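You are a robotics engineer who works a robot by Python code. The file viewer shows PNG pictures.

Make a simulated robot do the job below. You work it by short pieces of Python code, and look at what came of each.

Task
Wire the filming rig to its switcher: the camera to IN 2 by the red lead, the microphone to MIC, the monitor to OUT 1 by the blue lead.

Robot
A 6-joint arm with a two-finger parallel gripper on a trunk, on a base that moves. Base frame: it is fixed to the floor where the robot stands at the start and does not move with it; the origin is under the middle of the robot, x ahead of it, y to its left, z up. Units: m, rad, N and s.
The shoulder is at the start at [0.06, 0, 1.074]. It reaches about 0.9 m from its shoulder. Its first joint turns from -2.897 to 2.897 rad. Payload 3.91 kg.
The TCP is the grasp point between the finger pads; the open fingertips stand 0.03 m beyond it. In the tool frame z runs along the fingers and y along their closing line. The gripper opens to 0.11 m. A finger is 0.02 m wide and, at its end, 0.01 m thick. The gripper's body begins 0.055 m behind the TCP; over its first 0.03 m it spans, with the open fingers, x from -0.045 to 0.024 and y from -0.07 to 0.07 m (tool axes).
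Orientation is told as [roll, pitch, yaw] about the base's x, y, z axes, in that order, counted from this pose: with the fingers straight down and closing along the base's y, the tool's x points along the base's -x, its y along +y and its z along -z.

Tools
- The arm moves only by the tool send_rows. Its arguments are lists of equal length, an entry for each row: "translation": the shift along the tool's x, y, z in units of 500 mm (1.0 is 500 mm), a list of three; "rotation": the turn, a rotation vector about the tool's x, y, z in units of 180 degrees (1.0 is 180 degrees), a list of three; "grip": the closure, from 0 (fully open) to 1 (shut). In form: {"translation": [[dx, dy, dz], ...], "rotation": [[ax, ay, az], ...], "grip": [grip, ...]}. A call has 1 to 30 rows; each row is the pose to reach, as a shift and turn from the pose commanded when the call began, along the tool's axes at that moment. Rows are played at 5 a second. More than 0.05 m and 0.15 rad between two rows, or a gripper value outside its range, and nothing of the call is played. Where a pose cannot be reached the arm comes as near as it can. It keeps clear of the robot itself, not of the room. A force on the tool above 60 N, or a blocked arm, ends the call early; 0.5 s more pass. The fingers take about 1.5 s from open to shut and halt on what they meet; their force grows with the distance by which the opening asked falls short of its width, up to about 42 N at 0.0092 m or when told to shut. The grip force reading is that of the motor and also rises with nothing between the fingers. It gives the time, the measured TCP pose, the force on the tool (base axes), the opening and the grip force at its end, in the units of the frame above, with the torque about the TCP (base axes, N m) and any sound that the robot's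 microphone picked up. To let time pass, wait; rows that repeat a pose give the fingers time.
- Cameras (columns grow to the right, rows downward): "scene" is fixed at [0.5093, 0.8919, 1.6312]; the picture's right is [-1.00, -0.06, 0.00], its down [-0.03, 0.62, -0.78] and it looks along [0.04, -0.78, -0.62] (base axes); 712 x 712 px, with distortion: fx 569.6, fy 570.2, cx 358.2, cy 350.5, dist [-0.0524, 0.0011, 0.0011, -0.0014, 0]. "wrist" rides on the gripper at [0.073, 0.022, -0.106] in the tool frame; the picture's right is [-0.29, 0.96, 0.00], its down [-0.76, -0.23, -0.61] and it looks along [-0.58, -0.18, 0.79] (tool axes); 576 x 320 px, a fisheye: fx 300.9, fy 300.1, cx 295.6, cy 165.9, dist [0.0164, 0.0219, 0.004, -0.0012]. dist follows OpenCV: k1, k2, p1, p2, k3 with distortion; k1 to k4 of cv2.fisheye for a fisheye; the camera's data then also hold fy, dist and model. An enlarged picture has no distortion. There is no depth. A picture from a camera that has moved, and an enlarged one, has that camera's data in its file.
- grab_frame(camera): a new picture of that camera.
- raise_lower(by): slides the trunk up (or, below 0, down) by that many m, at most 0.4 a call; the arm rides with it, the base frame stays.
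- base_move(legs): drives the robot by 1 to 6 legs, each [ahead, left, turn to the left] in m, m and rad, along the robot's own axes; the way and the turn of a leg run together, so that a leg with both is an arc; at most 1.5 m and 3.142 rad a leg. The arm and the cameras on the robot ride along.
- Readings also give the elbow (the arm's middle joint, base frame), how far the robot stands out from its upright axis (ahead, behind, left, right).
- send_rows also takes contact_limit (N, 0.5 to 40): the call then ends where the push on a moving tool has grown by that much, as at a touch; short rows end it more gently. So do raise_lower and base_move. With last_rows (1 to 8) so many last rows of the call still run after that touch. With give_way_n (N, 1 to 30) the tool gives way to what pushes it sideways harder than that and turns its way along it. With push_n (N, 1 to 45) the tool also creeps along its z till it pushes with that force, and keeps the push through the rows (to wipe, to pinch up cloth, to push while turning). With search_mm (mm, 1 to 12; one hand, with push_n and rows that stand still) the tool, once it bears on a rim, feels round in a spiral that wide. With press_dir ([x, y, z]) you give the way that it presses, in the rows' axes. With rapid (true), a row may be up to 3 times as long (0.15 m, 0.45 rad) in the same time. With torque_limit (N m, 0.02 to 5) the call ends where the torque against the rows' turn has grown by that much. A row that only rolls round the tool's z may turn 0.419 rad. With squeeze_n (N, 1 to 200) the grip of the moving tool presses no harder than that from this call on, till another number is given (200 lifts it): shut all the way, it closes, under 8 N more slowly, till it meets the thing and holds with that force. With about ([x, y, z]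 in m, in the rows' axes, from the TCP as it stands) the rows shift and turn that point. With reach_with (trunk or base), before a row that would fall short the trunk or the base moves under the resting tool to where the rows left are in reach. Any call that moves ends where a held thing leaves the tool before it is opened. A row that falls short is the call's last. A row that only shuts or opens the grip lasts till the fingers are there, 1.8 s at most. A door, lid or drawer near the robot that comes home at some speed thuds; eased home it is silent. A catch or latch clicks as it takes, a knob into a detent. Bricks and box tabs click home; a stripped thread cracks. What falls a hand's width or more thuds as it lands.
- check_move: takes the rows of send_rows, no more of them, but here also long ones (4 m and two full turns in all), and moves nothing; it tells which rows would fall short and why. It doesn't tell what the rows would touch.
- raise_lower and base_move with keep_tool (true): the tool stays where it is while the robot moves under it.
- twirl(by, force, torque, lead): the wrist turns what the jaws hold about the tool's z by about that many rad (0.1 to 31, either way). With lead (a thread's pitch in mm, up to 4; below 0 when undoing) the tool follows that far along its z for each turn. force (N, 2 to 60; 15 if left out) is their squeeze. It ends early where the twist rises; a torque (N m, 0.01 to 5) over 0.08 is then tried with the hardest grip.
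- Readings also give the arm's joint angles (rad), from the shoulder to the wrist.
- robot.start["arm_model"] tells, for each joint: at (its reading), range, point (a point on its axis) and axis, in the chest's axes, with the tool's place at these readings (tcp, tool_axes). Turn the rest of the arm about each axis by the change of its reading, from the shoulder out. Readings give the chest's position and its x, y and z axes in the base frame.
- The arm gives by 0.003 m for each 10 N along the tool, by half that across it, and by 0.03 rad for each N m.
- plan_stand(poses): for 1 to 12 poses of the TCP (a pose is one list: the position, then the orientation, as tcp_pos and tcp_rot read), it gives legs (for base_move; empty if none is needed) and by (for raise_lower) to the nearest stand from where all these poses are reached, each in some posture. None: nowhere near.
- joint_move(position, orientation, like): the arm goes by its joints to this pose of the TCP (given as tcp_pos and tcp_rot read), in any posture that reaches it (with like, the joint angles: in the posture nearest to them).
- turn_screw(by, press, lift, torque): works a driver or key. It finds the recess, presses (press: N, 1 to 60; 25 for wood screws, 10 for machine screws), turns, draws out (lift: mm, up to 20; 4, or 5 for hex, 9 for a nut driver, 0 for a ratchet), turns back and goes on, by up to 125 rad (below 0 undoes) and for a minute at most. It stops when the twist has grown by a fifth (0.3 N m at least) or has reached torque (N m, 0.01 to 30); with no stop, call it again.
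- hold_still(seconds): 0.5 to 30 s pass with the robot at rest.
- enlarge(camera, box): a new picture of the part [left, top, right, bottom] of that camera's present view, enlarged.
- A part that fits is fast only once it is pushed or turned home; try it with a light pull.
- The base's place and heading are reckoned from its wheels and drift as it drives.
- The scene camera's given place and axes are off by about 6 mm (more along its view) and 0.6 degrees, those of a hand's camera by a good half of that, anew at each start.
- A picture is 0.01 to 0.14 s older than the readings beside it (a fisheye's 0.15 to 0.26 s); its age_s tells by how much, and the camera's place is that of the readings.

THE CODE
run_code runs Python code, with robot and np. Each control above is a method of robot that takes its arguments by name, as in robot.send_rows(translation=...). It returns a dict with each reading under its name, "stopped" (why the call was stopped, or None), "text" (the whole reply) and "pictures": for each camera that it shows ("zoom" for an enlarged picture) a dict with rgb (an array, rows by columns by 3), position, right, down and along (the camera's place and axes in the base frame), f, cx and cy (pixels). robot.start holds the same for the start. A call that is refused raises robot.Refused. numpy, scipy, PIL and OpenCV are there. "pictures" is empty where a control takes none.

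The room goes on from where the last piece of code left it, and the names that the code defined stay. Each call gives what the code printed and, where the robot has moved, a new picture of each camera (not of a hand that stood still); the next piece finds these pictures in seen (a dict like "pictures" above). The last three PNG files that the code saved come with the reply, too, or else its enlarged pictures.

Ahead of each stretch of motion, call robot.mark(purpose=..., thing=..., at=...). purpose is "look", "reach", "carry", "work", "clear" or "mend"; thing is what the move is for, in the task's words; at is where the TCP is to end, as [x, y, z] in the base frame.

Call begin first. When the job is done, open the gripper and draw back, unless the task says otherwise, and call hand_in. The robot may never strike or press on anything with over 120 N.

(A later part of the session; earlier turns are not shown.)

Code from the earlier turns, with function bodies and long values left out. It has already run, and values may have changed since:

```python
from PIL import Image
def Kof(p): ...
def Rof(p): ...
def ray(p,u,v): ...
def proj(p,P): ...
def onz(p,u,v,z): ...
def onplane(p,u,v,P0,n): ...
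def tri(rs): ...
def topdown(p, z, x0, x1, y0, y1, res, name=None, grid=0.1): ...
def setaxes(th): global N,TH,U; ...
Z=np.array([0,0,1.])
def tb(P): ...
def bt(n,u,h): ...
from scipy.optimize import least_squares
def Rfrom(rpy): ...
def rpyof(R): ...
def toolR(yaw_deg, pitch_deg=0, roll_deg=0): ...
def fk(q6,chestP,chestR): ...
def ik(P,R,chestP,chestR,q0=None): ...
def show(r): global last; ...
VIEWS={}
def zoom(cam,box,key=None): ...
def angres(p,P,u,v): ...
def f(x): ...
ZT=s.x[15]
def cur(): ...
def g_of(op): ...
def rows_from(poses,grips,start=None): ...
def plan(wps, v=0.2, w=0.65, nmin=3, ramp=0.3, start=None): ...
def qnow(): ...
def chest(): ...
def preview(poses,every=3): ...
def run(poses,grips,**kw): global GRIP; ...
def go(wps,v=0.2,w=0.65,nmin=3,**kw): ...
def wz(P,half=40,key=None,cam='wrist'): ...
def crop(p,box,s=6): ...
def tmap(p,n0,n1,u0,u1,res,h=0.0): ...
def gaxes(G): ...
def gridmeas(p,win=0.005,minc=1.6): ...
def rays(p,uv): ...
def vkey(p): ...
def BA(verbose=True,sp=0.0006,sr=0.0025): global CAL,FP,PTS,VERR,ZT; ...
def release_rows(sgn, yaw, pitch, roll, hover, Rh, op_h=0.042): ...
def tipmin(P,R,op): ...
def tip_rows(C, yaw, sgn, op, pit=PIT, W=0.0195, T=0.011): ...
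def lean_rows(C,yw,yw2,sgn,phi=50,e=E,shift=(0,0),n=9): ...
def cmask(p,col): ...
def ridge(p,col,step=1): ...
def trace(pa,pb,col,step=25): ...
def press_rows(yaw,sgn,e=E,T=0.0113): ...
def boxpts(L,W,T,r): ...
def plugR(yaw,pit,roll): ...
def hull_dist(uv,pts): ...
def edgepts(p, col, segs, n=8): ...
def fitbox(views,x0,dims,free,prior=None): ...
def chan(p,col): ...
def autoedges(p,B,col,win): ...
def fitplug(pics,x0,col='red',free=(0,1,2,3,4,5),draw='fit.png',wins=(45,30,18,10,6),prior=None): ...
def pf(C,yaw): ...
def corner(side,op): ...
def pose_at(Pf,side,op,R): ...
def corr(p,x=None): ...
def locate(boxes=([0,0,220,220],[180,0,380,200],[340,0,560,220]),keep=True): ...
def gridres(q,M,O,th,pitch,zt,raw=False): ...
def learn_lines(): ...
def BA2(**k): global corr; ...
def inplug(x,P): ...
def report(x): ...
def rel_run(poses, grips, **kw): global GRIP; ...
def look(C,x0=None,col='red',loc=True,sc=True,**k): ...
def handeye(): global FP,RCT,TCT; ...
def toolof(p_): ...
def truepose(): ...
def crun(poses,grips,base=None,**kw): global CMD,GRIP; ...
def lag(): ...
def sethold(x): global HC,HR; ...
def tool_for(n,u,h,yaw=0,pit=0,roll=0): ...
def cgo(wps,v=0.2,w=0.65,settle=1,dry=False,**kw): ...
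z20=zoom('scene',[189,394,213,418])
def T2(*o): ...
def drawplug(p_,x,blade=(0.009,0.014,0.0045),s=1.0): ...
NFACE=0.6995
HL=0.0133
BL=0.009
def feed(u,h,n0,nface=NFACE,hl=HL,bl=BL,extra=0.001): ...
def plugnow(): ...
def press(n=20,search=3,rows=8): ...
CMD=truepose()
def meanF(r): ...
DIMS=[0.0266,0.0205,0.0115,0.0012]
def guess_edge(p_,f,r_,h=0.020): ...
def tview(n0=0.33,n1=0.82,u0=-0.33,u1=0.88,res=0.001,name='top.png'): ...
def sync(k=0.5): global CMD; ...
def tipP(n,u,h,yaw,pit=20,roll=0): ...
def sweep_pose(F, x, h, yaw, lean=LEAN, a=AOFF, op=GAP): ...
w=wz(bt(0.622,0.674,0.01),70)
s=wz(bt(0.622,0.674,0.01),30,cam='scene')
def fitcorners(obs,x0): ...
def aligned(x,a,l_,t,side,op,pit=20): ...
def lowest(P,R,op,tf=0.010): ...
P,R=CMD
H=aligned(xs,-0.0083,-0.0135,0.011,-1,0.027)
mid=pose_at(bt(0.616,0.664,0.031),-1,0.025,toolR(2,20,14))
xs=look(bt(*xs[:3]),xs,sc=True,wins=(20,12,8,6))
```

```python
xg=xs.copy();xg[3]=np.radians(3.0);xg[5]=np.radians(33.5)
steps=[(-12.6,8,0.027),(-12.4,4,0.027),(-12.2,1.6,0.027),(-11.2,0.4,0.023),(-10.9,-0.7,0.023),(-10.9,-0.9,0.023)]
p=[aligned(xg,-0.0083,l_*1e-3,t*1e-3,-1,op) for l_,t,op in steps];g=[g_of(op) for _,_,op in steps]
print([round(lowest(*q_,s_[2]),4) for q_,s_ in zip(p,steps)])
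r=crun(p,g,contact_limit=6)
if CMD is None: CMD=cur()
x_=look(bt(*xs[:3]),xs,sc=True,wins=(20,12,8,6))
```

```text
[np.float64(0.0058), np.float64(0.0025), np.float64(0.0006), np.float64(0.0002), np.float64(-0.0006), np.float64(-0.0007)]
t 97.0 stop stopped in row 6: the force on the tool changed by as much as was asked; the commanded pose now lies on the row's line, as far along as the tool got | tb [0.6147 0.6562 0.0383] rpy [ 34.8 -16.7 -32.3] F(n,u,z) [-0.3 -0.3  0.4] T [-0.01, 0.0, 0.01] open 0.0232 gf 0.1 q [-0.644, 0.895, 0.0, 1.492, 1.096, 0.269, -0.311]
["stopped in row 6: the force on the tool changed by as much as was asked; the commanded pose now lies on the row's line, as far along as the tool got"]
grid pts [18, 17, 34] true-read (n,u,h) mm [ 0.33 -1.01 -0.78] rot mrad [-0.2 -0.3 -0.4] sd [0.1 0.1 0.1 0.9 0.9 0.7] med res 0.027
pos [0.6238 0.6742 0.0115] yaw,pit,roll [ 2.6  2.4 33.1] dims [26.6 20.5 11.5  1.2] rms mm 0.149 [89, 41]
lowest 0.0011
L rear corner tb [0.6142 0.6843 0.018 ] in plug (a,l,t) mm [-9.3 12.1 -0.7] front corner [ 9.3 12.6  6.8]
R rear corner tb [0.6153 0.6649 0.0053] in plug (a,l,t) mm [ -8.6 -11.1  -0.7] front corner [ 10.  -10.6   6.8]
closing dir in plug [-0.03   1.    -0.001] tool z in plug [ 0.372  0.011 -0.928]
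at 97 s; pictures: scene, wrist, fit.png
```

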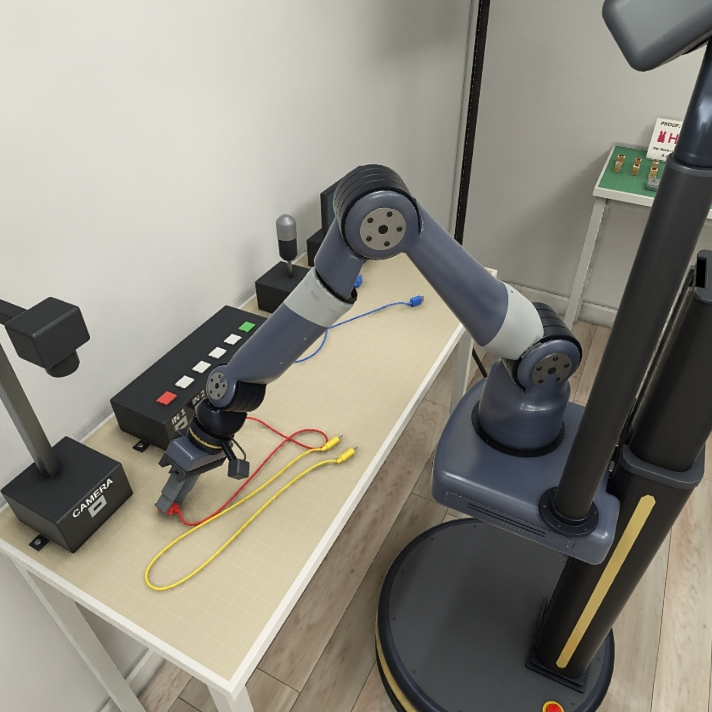

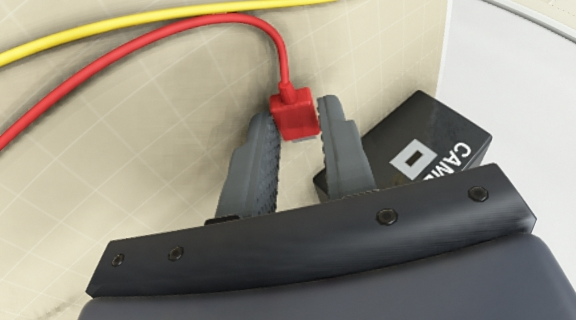

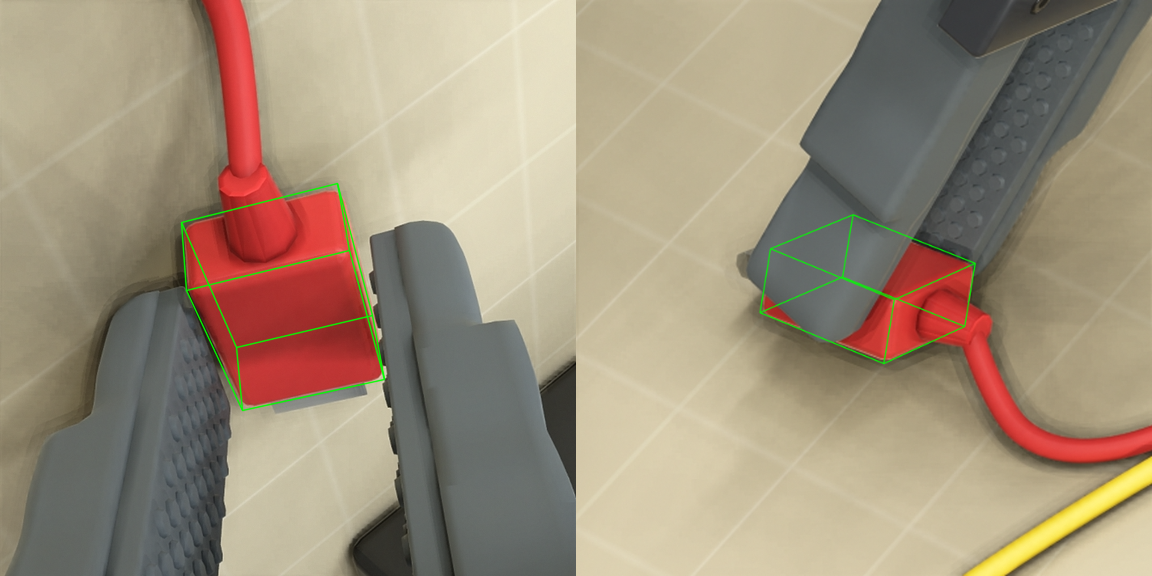

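```python
CMD=truepose()
r=crun([CMD,CMD],[1.0,1.0],squeeze_n=200)
x_=look(bt(*x_[:3]),x_,sc=True,wins=(14,10,8,6));lag();sethold(x_)
```

```text
t 98.2 stop None | tb [0.6149 0.6557 0.0384] rpy [ 34.7 -16.7 -32.3] F(n,u,z) [-0.6 -0.3  0.9] T [0.01, 0.01, 0.01] open 0.0195 gf 42.5 q [-0.642, 0.894, 0.0, 1.492, 1.091, 0.271, -0.305]
['mean force: [-0.13, -0.17, 0.26]']
grid pts [19, 18, 36] true-read (n,u,h) mm [ 0.17 -0.79 -0.8 ] rot mrad [ 0.  -0.4 -0.2] sd [0.1 0.1 0.1 0.8 0.8 0.7] med res 0.027
pos [0.624  0.6747 0.0116] yaw,pit,roll [ 4.6  1.8 32. ] dims [26.6 20.5 11.5  1.2] rms mm 0.114 [55, 56]
lowest 0.0014
L rear corner tb [0.6145 0.6825 0.017 ] in plug (a,l,t) mm [-9.   9.9 -0.2] front corner [9.5 9.7 7.4]
R rear corner tb [0.6154 0.6662 0.0063] in plug (a,l,t) mm [-9.1 -9.6 -0.5] front corner [ 9.4 -9.8  7.1]
closing dir in plug [0.005 1.    0.02 ] tool z in plug [ 0.38   0.016 -0.925]
true - cmd mm (n,u,h) [ 0.16 -0.24  0.07] deg [-0.02  0.06  0.01]
hold c [ 1.5 -0.1 33.1] pitch 22.3
at 98 s; pictures: scene, wrist, fit.png
```

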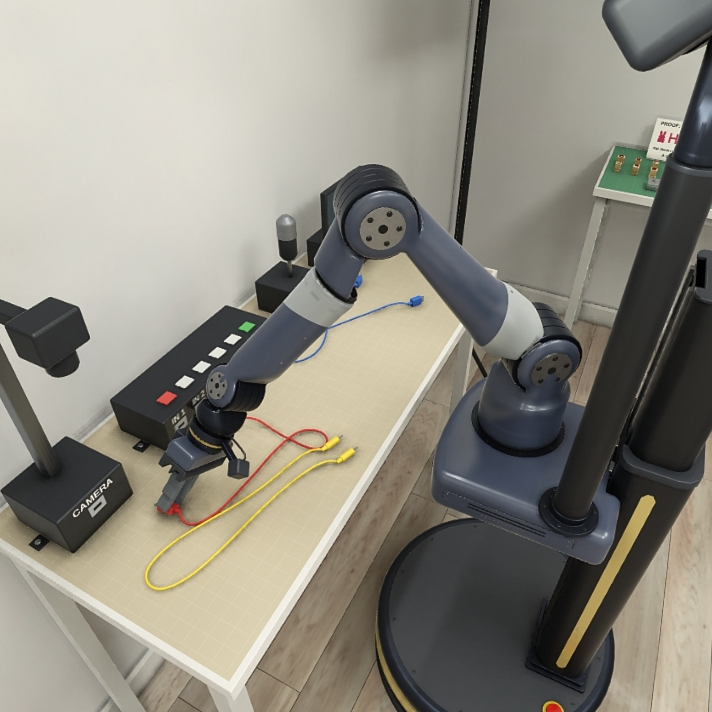

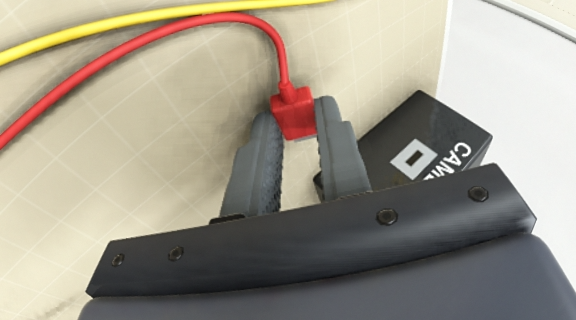

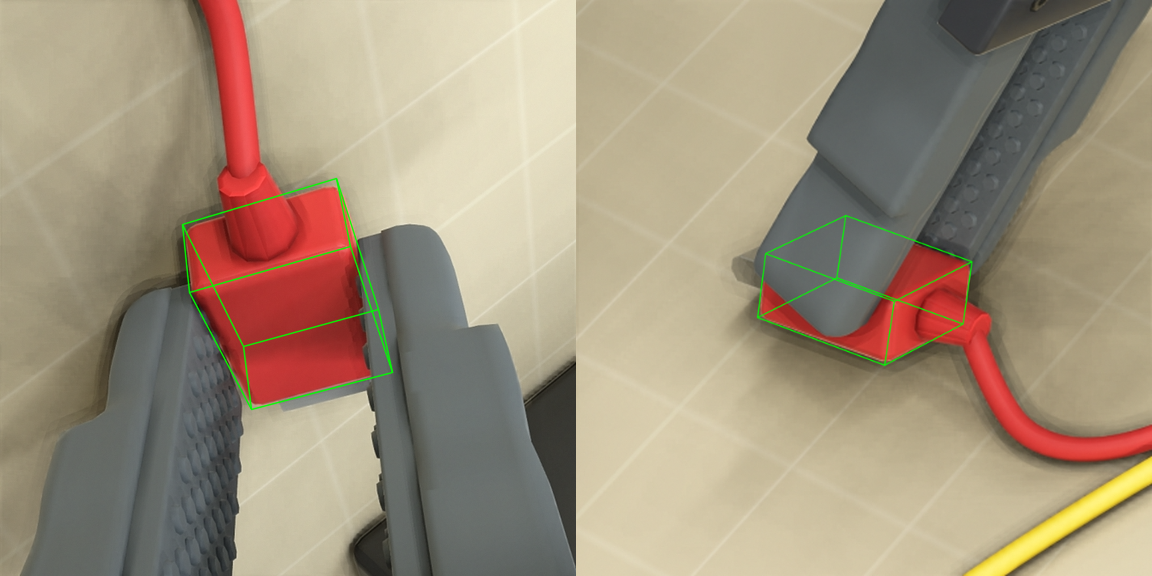

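```python
def squarehold():
    global HR,HC
    pit=np.arctan2(HR[2,0],-HR[0,0]);HR=np.array([[-np.cos(pit),0,-np.sin(pit)],[0,1,0],[np.sin(pit),0,-np.cos(pit)]]);HC[1]=0
squarehold();sync(1.0)
UC=0.7396
robot.mark(purpose='carry',thing='red lead to the camera',at=tool_for(0.686,UC,0.045)[0].tolist())
wps=[tool_for(0.624,0.682,0.03,4,1,25),tool_for(0.64,0.728,0.046,1,0,5),tool_for(0.662,UC,0.045)]
cgo(wps,v=0.1,w=0.5,dry=True);preview([tool_for(0.687,UC,0.045)])
r=cgo(wps,v=0.1,w=0.5)
locate();lag();xh=plugnow()
wB=wz(bt(*xh[:3])+N*0.012,65,'wB');sA=wz(bt(*xh[:3])+N*0.015,25,'sA',cam='scene');s_=zoom('scene',[0,290,260,550])
xB=fitplug([wB,sA],xh,wins=(10,8,6),draw=None)
Image.fromarray(np.hstack([drawplug(wB,xh,s=712/576),drawplug(sA,xh)])).save('c.png');Image.fromarray(s_['rgb']).save('d.png')
```

```text
true - cmd mm (n,u,h) [ 0.16 -0.24  0.07] deg [-0.02  0.06  0.01]
0 [0.615 0.658 0.04 ] [-0.65  0.89  1.48  1.01  0.27 -0.23] err 0.0000 wrist [0.55 0.55 0.2 ] elbow [0.38 0.42 0.47]
3 [0.615 0.678 0.065] [-0.75  0.87  1.36  0.04  0.41  0.72] err 0.0000 wrist [0.54 0.61 0.24] elbow [0.36 0.44 0.47]
6 [0.629 0.725 0.077] [-0.86  1.01  0.99 -0.32  0.84  1.04] err 0.0000 wrist [0.55 0.71 0.27] elbow [0.36 0.49 0.43]
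9 [0.651 0.74  0.076] [-0.87  1.11  0.78 -0.35  1.02  1.02] err 0.0000 wrist [0.57 0.74 0.27] elbow [0.37 0.5  0.4 ]
10 [0.651 0.74  0.076] [-0.87  1.11  0.78 -0.35  1.02  1.02] err 0.0000 wrist [0.57 0.74 0.27] elbow [0.37 0.5  0.4 ]
every row is in reach
0 [0.676 0.74  0.076] [-0.84  1.17  0.67 -0.33  1.06  0.97] err 0.0000 wrist [0.6  0.74 0.27] elbow [0.39 0.5  0.38]
t 100.5 stop None | tb [0.6514 0.7393 0.0754] rpy [  0.2 -22.6 -24.2] F(n,u,z) [-0.9  0.3 -0.7] T [-0.05, 0.02, 0.02] open 0.0195 gf 41.9 q [-0.869, 1.11, 0.0, 0.787, -0.351, 1.007, 1.021]
grid pts [86, 26, 15] true-read (n,u,h) mm [ 1.   -0.65  0.04] rot mrad [-0.3 -0.8  0.4] sd [0.1 0.1 0.1 0.3 0.6 0.4] med res 0.021
true - cmd mm (n,u,h) [0.9  0.55 0.09] deg [ 0.06 -0.29  0.02]
plug by hold [0.663  0.7402 0.0451] [ 0.  -0.2  0.2] front gap mm 23.2
pos [0.6623 0.7402 0.0456] yaw,pit,roll [-0.5  0.2 -1.5] dims [26.6 20.5 11.5  1.2] rms mm 0.086 [52, 41]
lowest 0.0396
at 101 s; pictures: scene, wrist, c.png, d.png
```

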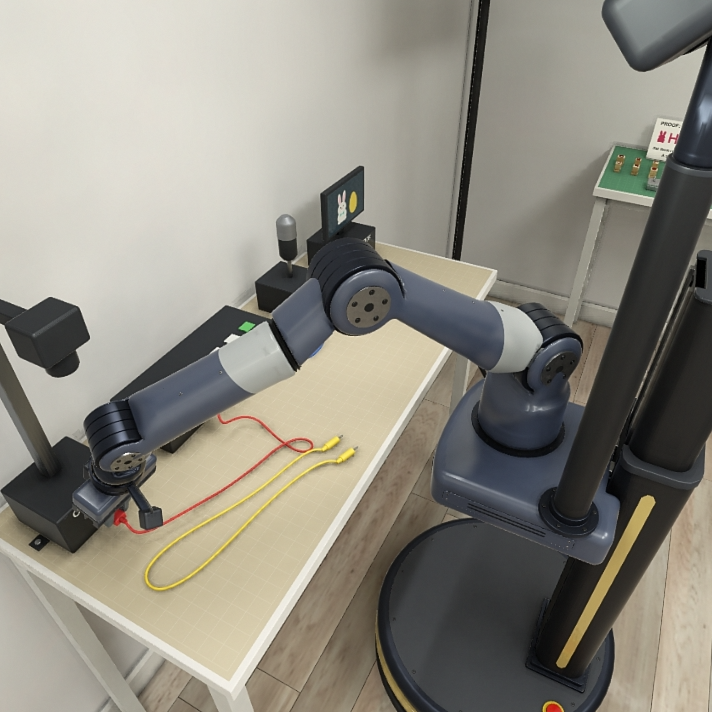

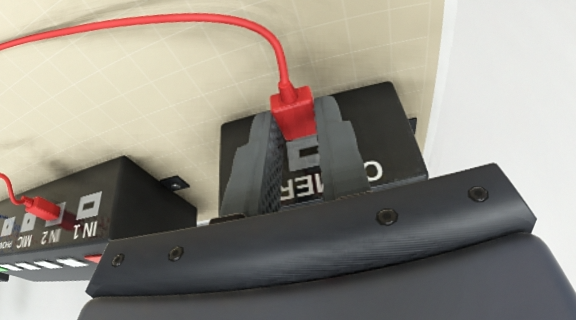

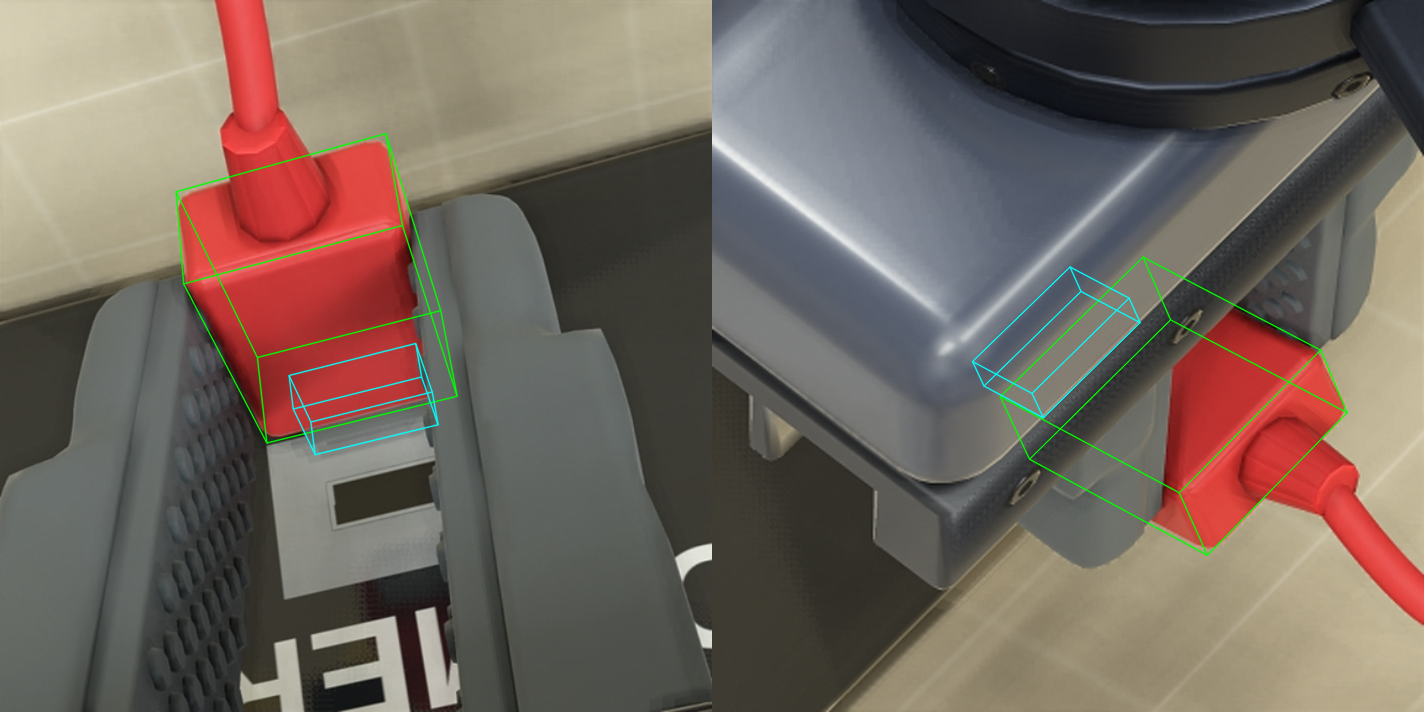

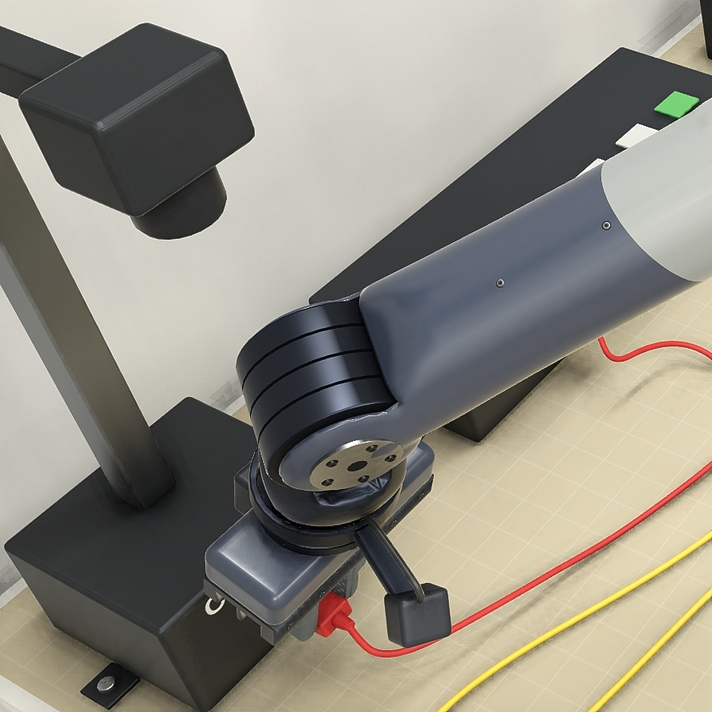

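```python
k=576/712
print([tb(onplane(corr(wB),u*k,v*k,0.6999*N,N)).round(4) for u,v in [(268,446),(284,598),(331,485),(336,526)]])
HC=HC+truepose()[1].T@(np.array([-0.0004*N[0],-0.0004*N[1],0.0003]));xh=plugnow()
sync(1.0)
def feed(u,h,n0,nface=NFACE,hl=HL,bl=BL,extra=0.005):
    ntouch=nface-hl-bl;nhome=nface-hl
    ns=list(np.linspace(n0,ntouch-0.001,5)[1:])+list(np.arange(ntouch+0.0005,nhome+extra+1e-6,0.0015))
    return [tool_for(n_,u,h) for n_ in ns]
robot.mark(purpose='work',thing='red lead into the camera',at=tool_for(NFACE-HL,UC,0.045)[0].tolist())
p=feed(UC,0.045,xh[0]);p.append(p[-1])
r=crun(p,np.ones(len(p)),contact_limit=22)
locate();xh=plugnow()
wB=wz(bt(*xh[:3]),60,'wB');sA=wz(bt(*xh[:3]),20,'sA',cam='scene')
Image.fromarray(np.hstack([drawplug(wB,xh,s=712/576),drawplug(sA,xh)])).save('c.png')
```

```text
[array([0.6999, 0.7248, 0.0343]), array([0.6999, 0.7247, 0.0561]), array([0.6999, 0.732 , 0.0421]), array([0.6999, 0.7319, 0.048 ])]
plug by hold [0.6626 0.7402 0.0454] [ 0.  -0.2  0.2] front gap mm 23.6
true - cmd mm (n,u,h) [0.9  0.55 0.09] deg [ 0.06 -0.29  0.02]
t 104.0 stop None | tb [0.6749 0.7392 0.0771] rpy [ -0.2 -21.5 -23.8] F(n,u,z) [-11.2  -0.3   2.6] T [0.1, 0.26, 0.03] open 0.0195 gf 42.4 q [-0.836, 1.171, 0.0, 0.658, -0.314, 1.075, 0.949]
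['heard: snap']
grid pts [67, 13, 12] true-read (n,u,h) mm [ 0.68  0.71 -0.45] rot mrad [ 0.1 -2.8 -1.4] sd [0.1 0.1 0.1 0.6 0.8 0.5] med res 0.015
plug by hold [0.6857 0.74   0.0458] [ 0.1  0.8 -0.1] front gap mm 0.5
at 104 s; pictures: scene, wrist, c.png
```

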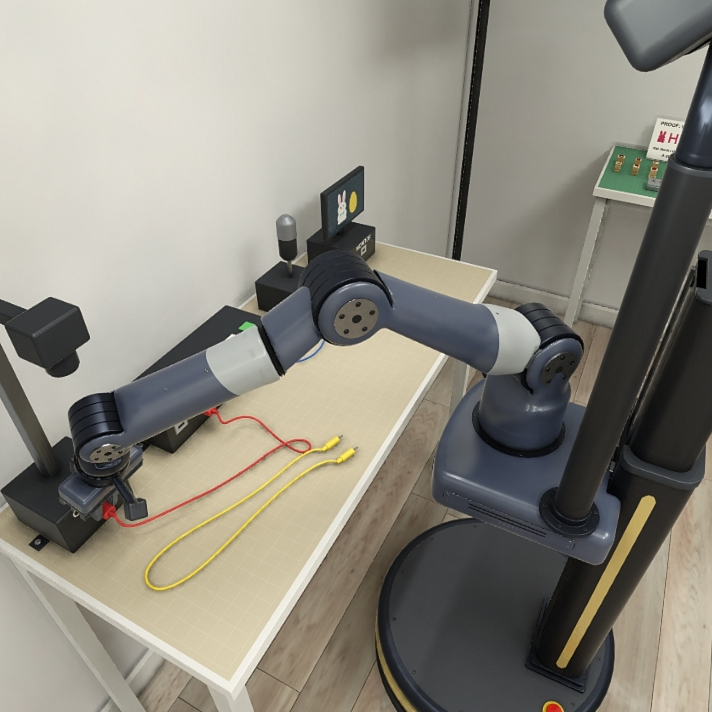

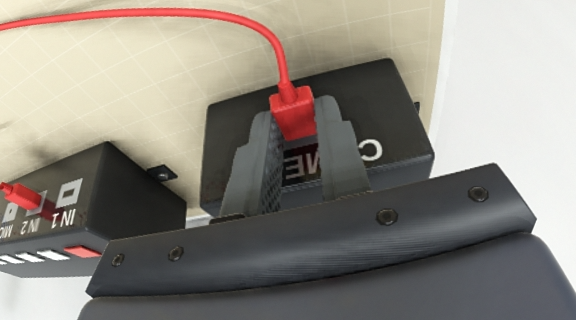

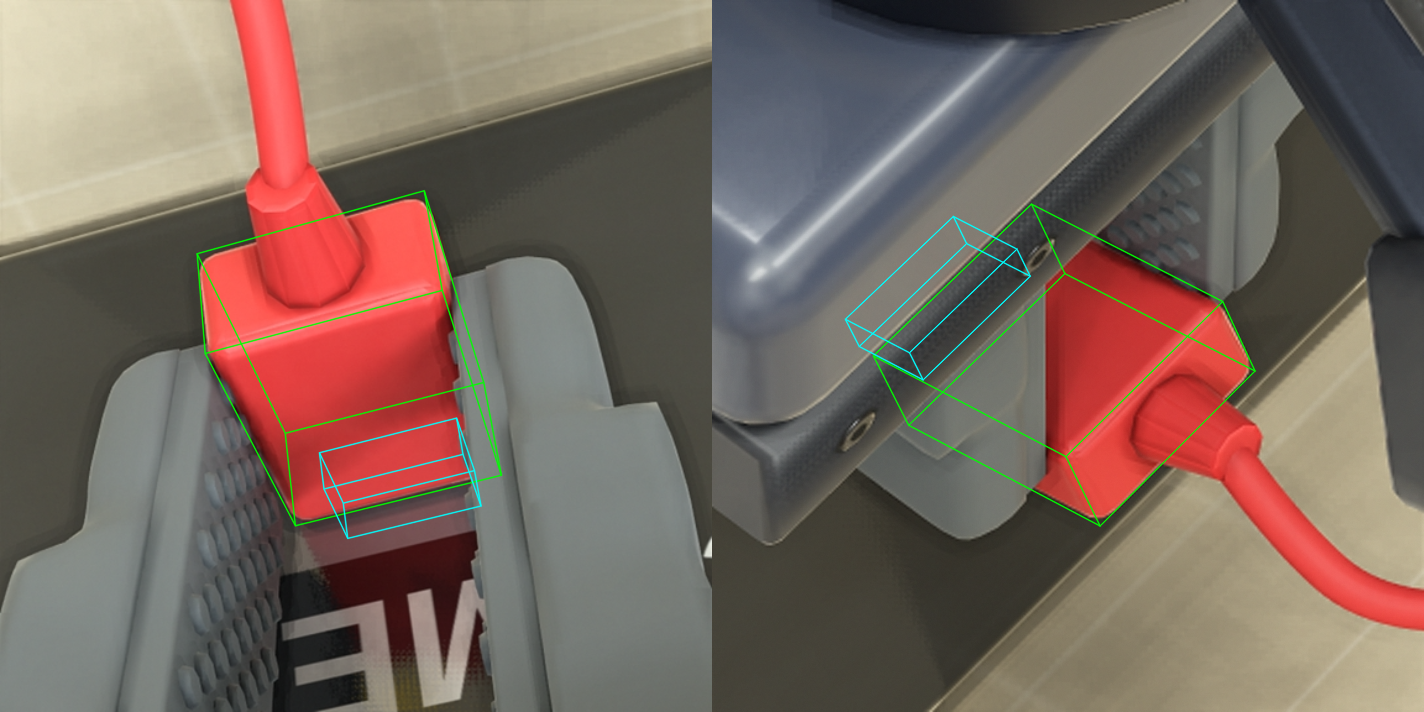

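```python
def pulltest(push,n=3.2,k=2.2):
    P,R=CMD;d=(push+n)/k*1e-3
    p=[(P-N*d*s,R) for s in (0.3,0.6,0.85,1,1,1)]
    r=crun(p,np.ones(len(p)));meanF(r);locate();return plugnow()
xh=pulltest(11.2)
sy2=zoom('scene',[280,405,370,495],'sy2');Image.fromarray(sy2['rgb']).save('c.png')
```

```text
t 105.3 stop None | tb [0.6744 0.739  0.0767] rpy [  0.1 -22.3 -24. ] F(n,u,z) [1.  2.5 3.2] T [0.02, -0.09, 0.04] open 0.0195 gf 41.4 q [-0.84, 1.159, 0.0, 0.686, -0.328, 1.049, 0.965]
['mean force: [1.98, 2.09, 2.01]']
mean F(n,u,h) [1.  2.7 2. ]
grid pts [70, 12, 12] true-read (n,u,h) mm [0.71 0.45 1.06] rot mrad [-1.3  0.6  0.4] sd [0.1 0.1 0.1 0.5 0.8 0.5] med res 0.014
plug by hold [0.6857 0.74   0.0455] [0.2 0.1 0.1] front gap mm 0.5
at 105 s; pictures: scene, wrist, c.png
```

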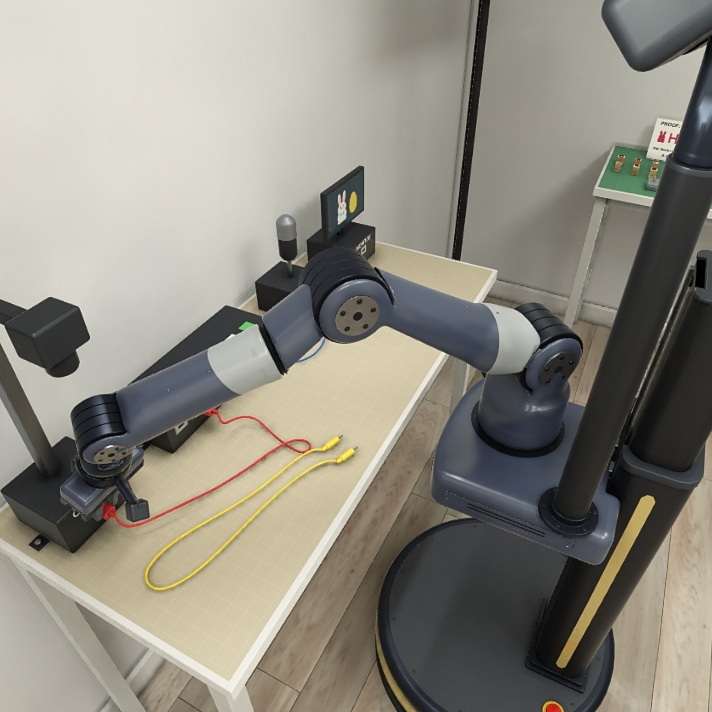

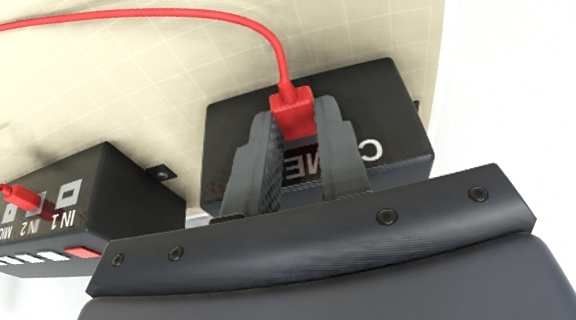

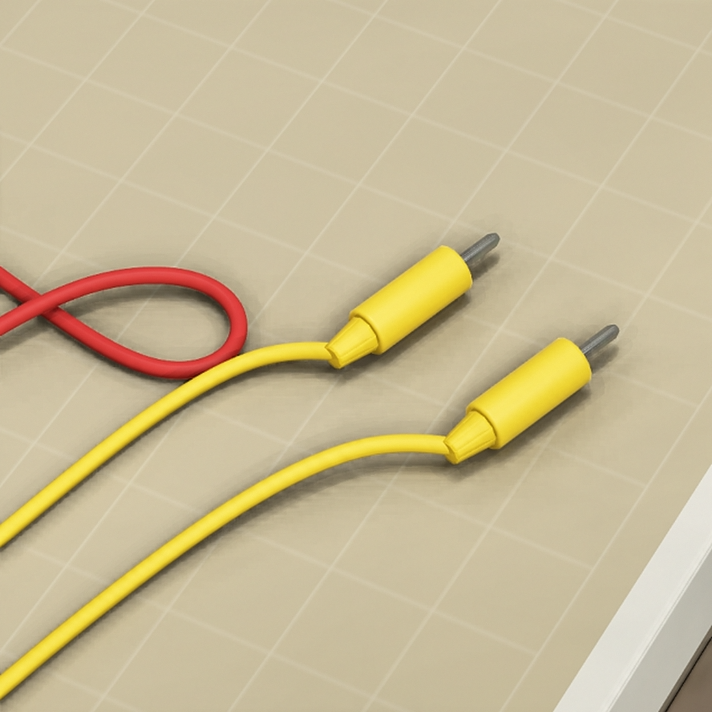

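```python
xh=pulltest(0,2.4)
_boxpts=boxpts
def boxpts(L,W,T,r):
    if r>=0: return _boxpts(L,W,T,r)
    th=np.linspace(0,2*np.pi,48,endpoint=False);e=-r
    return np.concatenate([np.c_[np.full(48,s_*(L/2-dx)),(W/2-dr)*np.cos(th),(W/2-dr)*np.sin(th)] for s_ in(1,-1) for dx,dr in((0,e),(e,0))])
HD=[0.0266,0.0205,0.0115,0.0012];YD=[0.030,0.013,0.013,-0.0006]
_chan=chan
def chan(p,col):
    if col!='yellow': return _chan(p,col)
    im=p['rgb'].astype(float);return (im[...,1]-im[...,2])/(im[...,1]+im[...,2]+20)-0.02
DIMS=YD
def guess_y(p_,f,r_):
    q=corr(p_);A=tb(onz(q,*f,ZT+0.0065));B=tb(onz(q,*r_,ZT+0.0065));d=A-B;print('tip-to-boot',np.linalg.norm(d));d/=np.linalg.norm(d)
    return np.r_[(A-d*0.029)[:2],0.0065,np.arctan2(d[1],d[0]),0,0]
xY2=fitplug([sy2,VIEWS['w1yel']],guess_y(sy2,(618,328),(451,450)),'yellow',free=(0,1,2,3,4,6,7),wins=(14,8,6),draw='fit2.png')
xY1=fitplug([sy2],guess_y(sy2,(498,237),(334,355)),'yellow',free=(0,1,3),wins=(14,8,6))
for x_,(u,v) in((xY1,(498,237)),(xY2,(618,328))): print(inplug(x_,onz(corr(sy2),u,v,ZT+0.0065)))
```

```text
t 106.6 stop None | tb [0.6737 0.7393 0.0766] rpy [  0.1 -22.7 -24. ] F(n,u,z) [5.5 2.8 1.7] T [0.01, -0.23, 0.09] open 0.0195 gf 42.0 q [-0.841, 1.155, 0.0, 0.696, -0.335, 1.038, 0.972]
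['mean force: [6.26, -0.08, 1.27]']
mean F(n,u,h) [5.7 2.5 1.3]
grid pts [68, 14, 11] true-read (n,u,h) mm [ 0.63  0.01 -0.93] rot mrad [-1.1  0.2 -0. ] sd [0.1 0.1 0.1 0.5 0.8 0.5] med res 0.022
plug by hold [0.6857 0.74   0.0454] [ 0.2 -0.3  0.2] front gap mm 0.5
tip-to-boot 0.05110017083342146
pos [0.4233 0.4412 0.0052] yaw,pit,roll [-109.4   -2.3    0. ] dims [28.4 12.1 13.  -0.6] rms mm 0.113 [109, 103]
lowest -0.0013
tip-to-boot 0.050891720283644165
pos [0.4598 0.4306 0.0065] yaw,pit,roll [-107.3    0.     0. ] dims [30.  13.  13.  -0.6] rms mm 0.306 [110]
lowest 0.0
[ 0.0286 -0.0004  0.    ]
[ 0.0274 -0.0007  0.0002]
at 107 s; pictures: scene, wrist, fit2.png, fit.png
```

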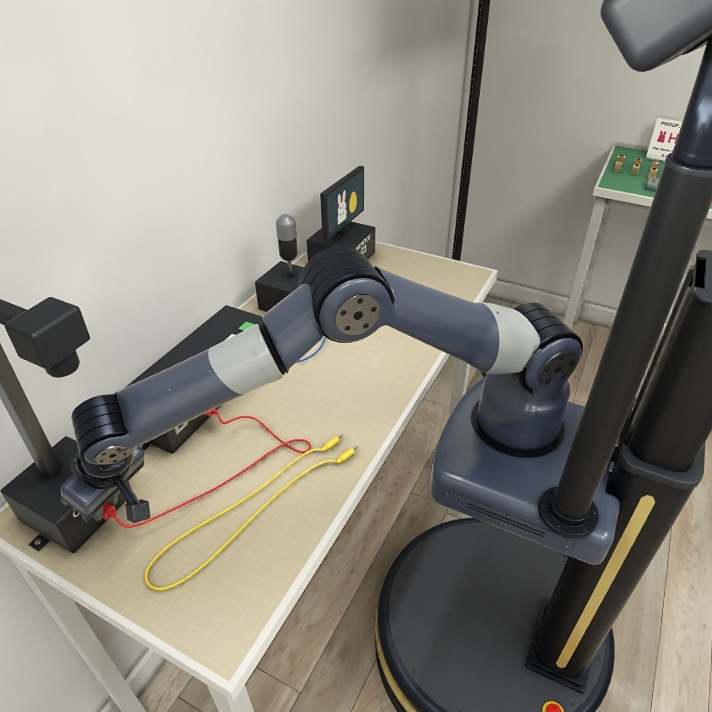

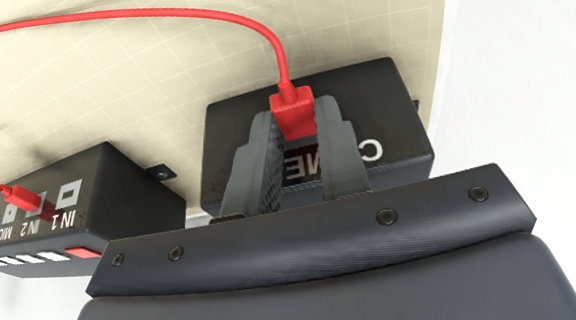

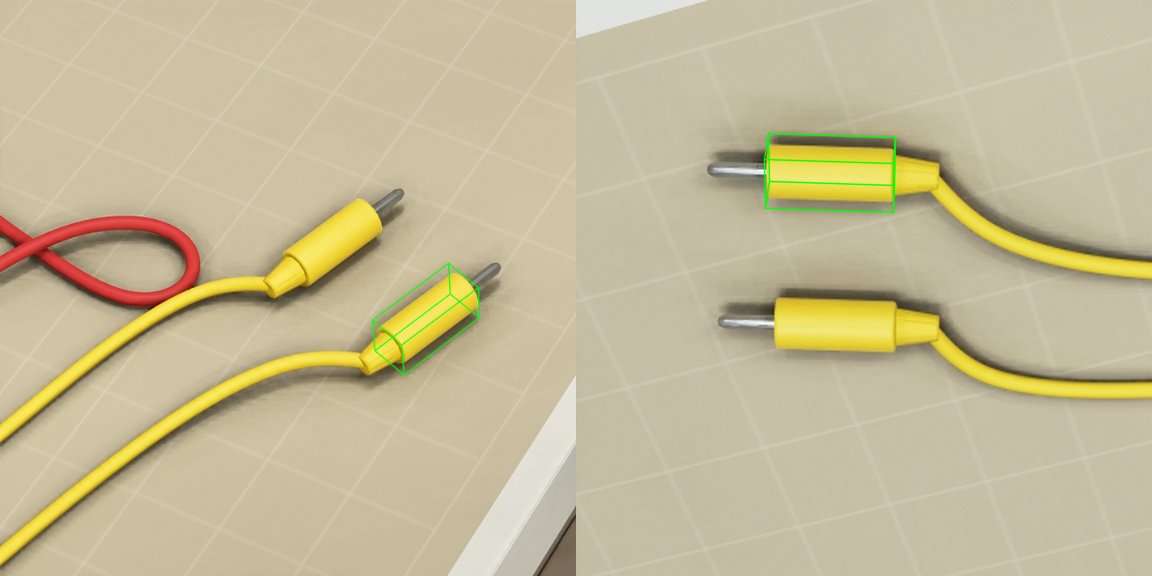

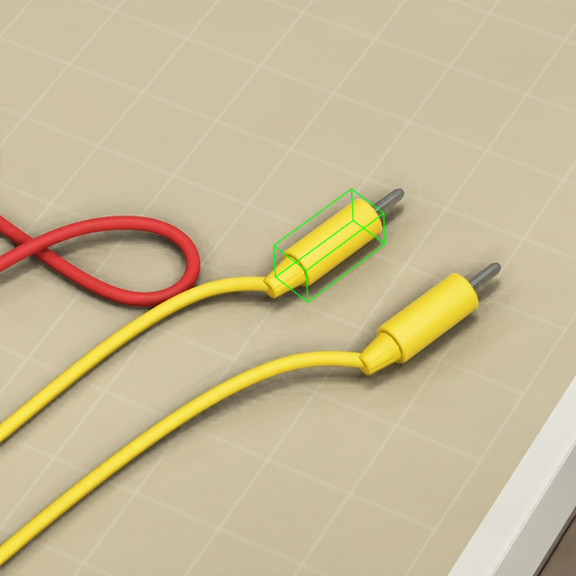

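```python
YD=[0.028,0.012,0.012,-0.0006];DIMS=YD
xY1[2]=0.006;xY1=fitplug([sy2],xY1,'yellow',free=(0,1,3),wins=(8,6),draw=None)
xY2[2]=0.006;xY2[4]=0;xY2=fitplug([sy2],xY2,'yellow',free=(0,1,3),wins=(8,6),draw=None)
P,R=CMD;P1=P+N*0.002
robot.mark(purpose='clear',thing='red lead at the camera',at=(P1-N*0.03+Z*0.012).tolist())
r=crun([(P1,R),(P1,R)],[1.0,g_of(0.032)])
def ygrasp(x,up=0.0,op=0.028):
    yw=np.degrees(x[3]);F=pf(x[:2],yw);R=toolR(yw,20);P,_=pose_at(F(-0.0078,0,0.0012),0,op,R);return P-R[:,2]*up,R
wps=[(P1-N*0.03+Z*0.012,R),(*tipP(0.585,0.67,0.085,-25),g_of(0.028)),tipP(0.49,0.50,0.085,-88),ygrasp(xY1,0.035),ygrasp(xY1,0.016)]
robot.mark(purpose='reach',thing='microphone lead, first plug',at=ygrasp(xY1)[0].tolist())
cgo(wps,v=0.17,dry=True)
r=cgo(wps,v=0.17)
xY1=look(bt(*xY1[:3]),xY1,'yellow',sc=False,free=(0,1,3),wins=(20,12,8,6));lag()
```

```text
pos [0.4597 0.4292 0.006 ] yaw,pit,roll [-107.6    0.     0. ] dims [28.  12.  12.  -0.6] rms mm 0.109 [109]
lowest 0.0
pos [0.4227 0.4414 0.006 ] yaw,pit,roll [-108.3    0.     0. ] dims [28.  12.  12.  -0.6] rms mm 0.11 [108]
lowest 0.0
t 107.4 stop None | tb [0.6738 0.7383 0.0755] rpy [ -0.3 -22.1 -23.9] F(n,u,z) [ 0.2 -0.1  0.4] T [0.01, 0.0, -0.01] open 0.0318 gf 0.1 q [-0.84, 1.161, 0.0, 0.684, -0.328, 1.054, 0.963]
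0 [0.671 0.74  0.077] [-0.85  1.16  0.69 -0.33  1.05  0.98] err 0.0000 wrist [0.59 0.74 0.27] elbow [0.38 0.5  0.39]
3 [0.611 0.721 0.102] [-0.91  0.99  0.94 -0.37  1.04  1.19] err 0.0000 wrist [0.54 0.73 0.29] elbow [0.35 0.49 0.44]
6 [0.57  0.667 0.113] [-0.91  0.86  1.13 -0.39  1.11  1.57] err 0.0000 wrist [0.51 0.7  0.31] elbow [0.33 0.47 0.47]
9 [0.537 0.614 0.113] [-0.9   0.78  1.29 -0.38  1.16  1.92] err 0.0000 wrist [0.49 0.67 0.31] elbow [0.32 0.45 0.49]
12 [0.512 0.56  0.113] [-0.85  0.7   1.43 -0.33  1.2   2.22] err 0.0000 wrist [0.49 0.63 0.31] elbow [0.31 0.42 0.51]
15 [0.486 0.502 0.112] [-0.77  0.62  1.58 -0.26  1.2   2.48] err 0.0000 wrist [0.49 0.57 0.3 ] elbow [0.31 0.4  0.53]
18 [0.466 0.449 0.065] [-0.67  0.64  1.74 -0.22  1.06  2.69] err 0.0000 wrist [0.49 0.52 0.26] elbow [0.32 0.39 0.52]
21 [0.464 0.443 0.048] [-0.66  0.68  1.76 -0.23  1.01  2.69] err 0.0000 wrist [0.49 0.51 0.24] elbow [0.33 0.39 0.52]
every row is in reach
t 111.9 stop None | tb [0.4624 0.4405 0.0493] rpy [  -0.5  -19.9 -131.5] F(n,u,z) [ 0.2  0.8 -0.2] T [-0.02, -0.03, 0.0] open 0.0293 gf 0.1 q [-0.661, 0.672, 0.0, 1.765, -0.225, 1.011, 2.684]
grid pts [20, 15, 83] true-read (n,u,h) mm [0.31 1.21 2.23] rot mrad [-2.3  2.3 -2.2] sd [0.1 0.1 0.1 0.3 0.6 0.3] med res 0.021
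pos [0.4601 0.4292 0.006 ] yaw,pit,roll [-107.7    0.     0. ] dims [28.  12.  12.  -0.6] rms mm 0.15 [105]
lowest 0.0
L rear corner tb [0.4774 0.4378 0.0192] in plug (a,l,t) mm [-13.5  13.8  13.2] front corner [ 5.3 13.9 20.1]
R rear corner tb [0.4495 0.4467 0.0195] in plug (a,l,t) mm [-13.4 -15.5  13.5] front corner [  5.4 -15.4  20.3]
closing dir in plug [-0.002  1.    -0.008] tool z in plug [ 0.343 -0.006 -0.939]
true - cmd mm (n,u,h) [0.03 0.37 3.12] deg [ 0.26  0.35 -0.02]
at 112 s; pictures: scene, wrist, fit.png
```

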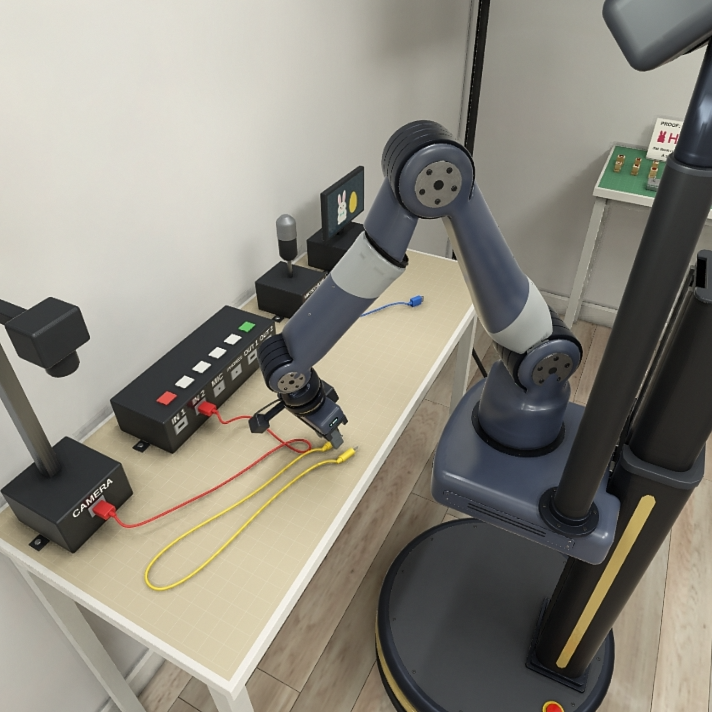

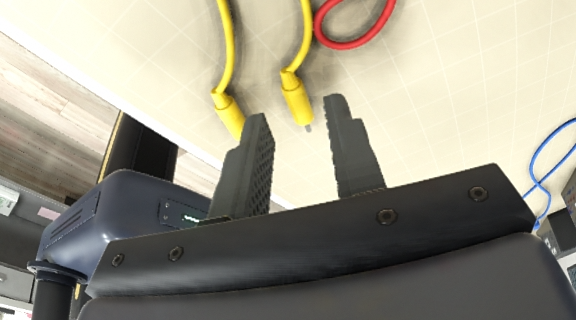

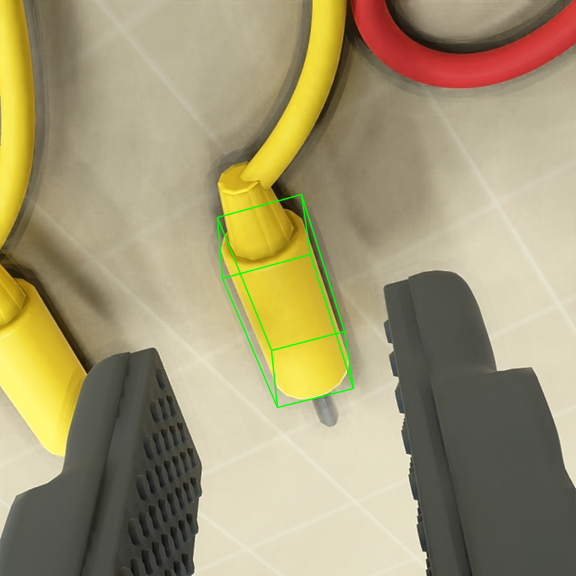

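```python
sync(0.7)
p,g=plan([ygrasp(xY1)],0.06,0.5,start=CMD)
r=crun(p+[p[-1],p[-1]],np.r_[g,g[-1],1.0],squeeze_n=200)
xg=look(bt(*xY1[:3]),xY1,'yellow',sc=False,free=(0,1,3),wins=(20,12,8,6));lag();sethold(xg);squarehold()
```

```text
true - cmd mm (n,u,h) [0.03 0.37 3.12] deg [ 0.26  0.35 -0.02]
t 114.1 stop None | tb [0.4612 0.4364 0.0318] rpy [  -0.1  -19.9 -131.6] F(n,u,z) [-0.7  0.6  0.8] T [0.01, 0.03, -0.01] open 0.0103 gf 42.1 q [-0.653, 0.707, 0.0, 1.784, -0.239, 0.953, 2.697]
['mean force: [0.34, 0.27, 1.06]']
grid pts [20, 5, 84] true-read (n,u,h) mm [-1.08  0.41 -0.18] rot mrad [ 1.9  1.3 -0.8] sd [0.1 0.1 0.1 0.2 0.7 0.3] med res 0.02
pos [0.4596 0.4291 0.006 ] yaw,pit,roll [-107.5    0.     0. ] dims [28.  12.  12.  -0.6] rms mm 0.292 [70]
lowest 0.0
L rear corner tb [0.4669 0.4348 0.    ] in plug (a,l,t) mm [-7.6  5.3 -6. ] front corner [11.2  5.2  0.8]
R rear corner tb [0.4571 0.4379 0.0001] in plug (a,l,t) mm [-7.6 -5.  -5.9] front corner [11.2 -5.1  0.9]
closing dir in plug [ 0.001  1.    -0.003] tool z in plug [ 0.341 -0.003 -0.94 ]
true - cmd mm (n,u,h) [-0.46 -0.39 -1.15] deg [0.18 0.07 0.17]
hold c [ 0.8 -0.1 27. ] pitch 19.9
at 114 s; pictures: scene, wrist, fit.png
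```

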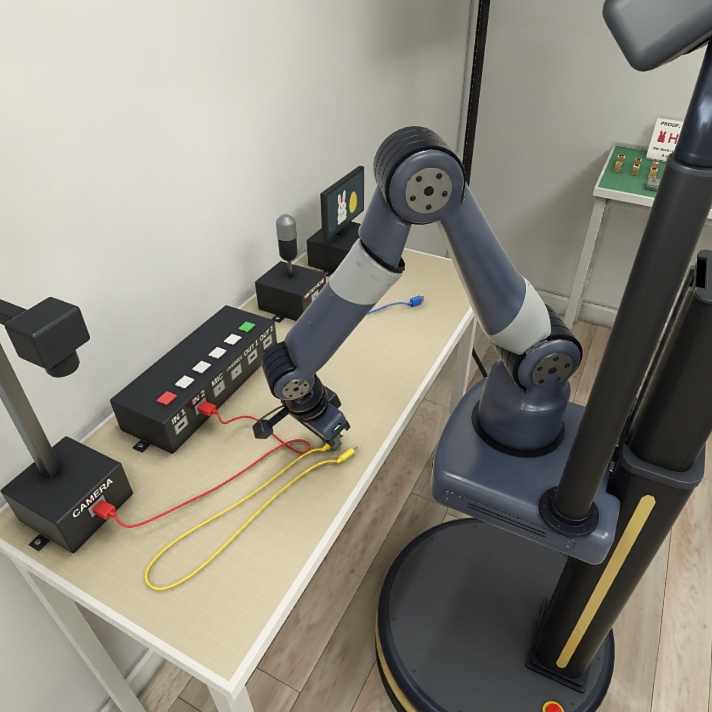

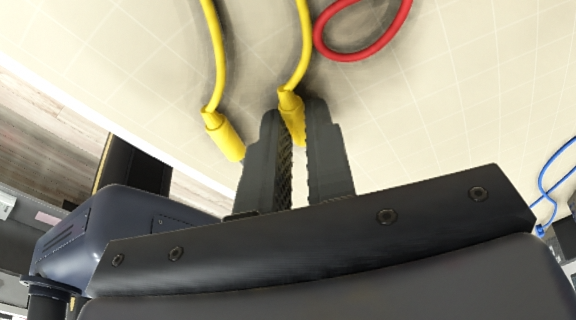

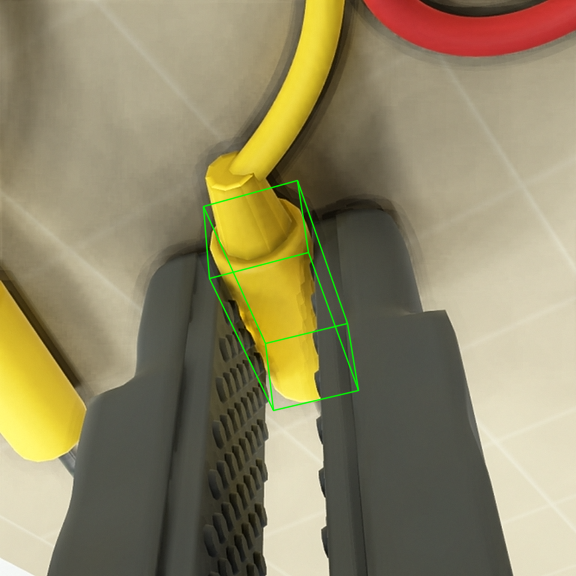

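```python
MIC=tb(onplane(corr(z20),635,90,0.6995*N,N));print('MIC',MIC)
sync(1.0);UM=0.4365;HL=0.014;BL=0.014
robot.mark(purpose='carry',thing='microphone lead to MIC',at=tool_for(0.6855,UM,0.045)[0].tolist())
wps=[tool_for(0.463,0.428,0.035,-103),tool_for(0.535,0.41,0.08,-55),tool_for(0.625,0.432,0.053,-6),tool_for(0.659,UM,0.045)]
r=cgo(wps,v=0.14,w=0.68)
locate();lag();xh=plugnow()
wB=wz(bt(*xh[:3])+N*0.012,65,'wB');sA=wz(bt(*xh[:3])+N*0.015,25,'sA',cam='scene')
YB=(0.014,0.0035,0.0035)
Image.fromarray(np.hstack([drawplug(wB,xh,YB,s=712/576),drawplug(sA,xh,YB)])).save('c.png');Image.fromarray(sA['rgb']).save('d.png')
```

```text
MIC [0.6995 0.4362 0.0445]
true - cmd mm (n,u,h) [-0.46 -0.39 -1.15] deg [0.18 0.07 0.17]
t 118.2 stop None | tb [0.65   0.4354 0.0703] rpy [ -0.3 -20.2 -24.5] F(n,u,z) [ 0.1  0.6 -0.7] T [-0.01, 0.0, 0.02] open 0.0103 gf 41.8 q [-0.4, 0.707, 0.0, 1.599, -0.279, 0.525, 0.625]
grid pts [79, 15, 32] true-read (n,u,h) mm [ 0.44 -0.62  0.56] rot mrad [-0.3  0.8  0.2] sd [0.1 0.1 0.  0.3 0.7 0.3] med res 0.018
true - cmd mm (n,u,h) [-1.31 -1.14 -0.55] deg [-0.24 -0.16 -0.39]
plug by hold [0.6578 0.4352 0.0445] [-0.4 -0.2 -0.2] front gap mm 27.7
at 118 s; pictures: scene, wrist, c.png, d.png
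```

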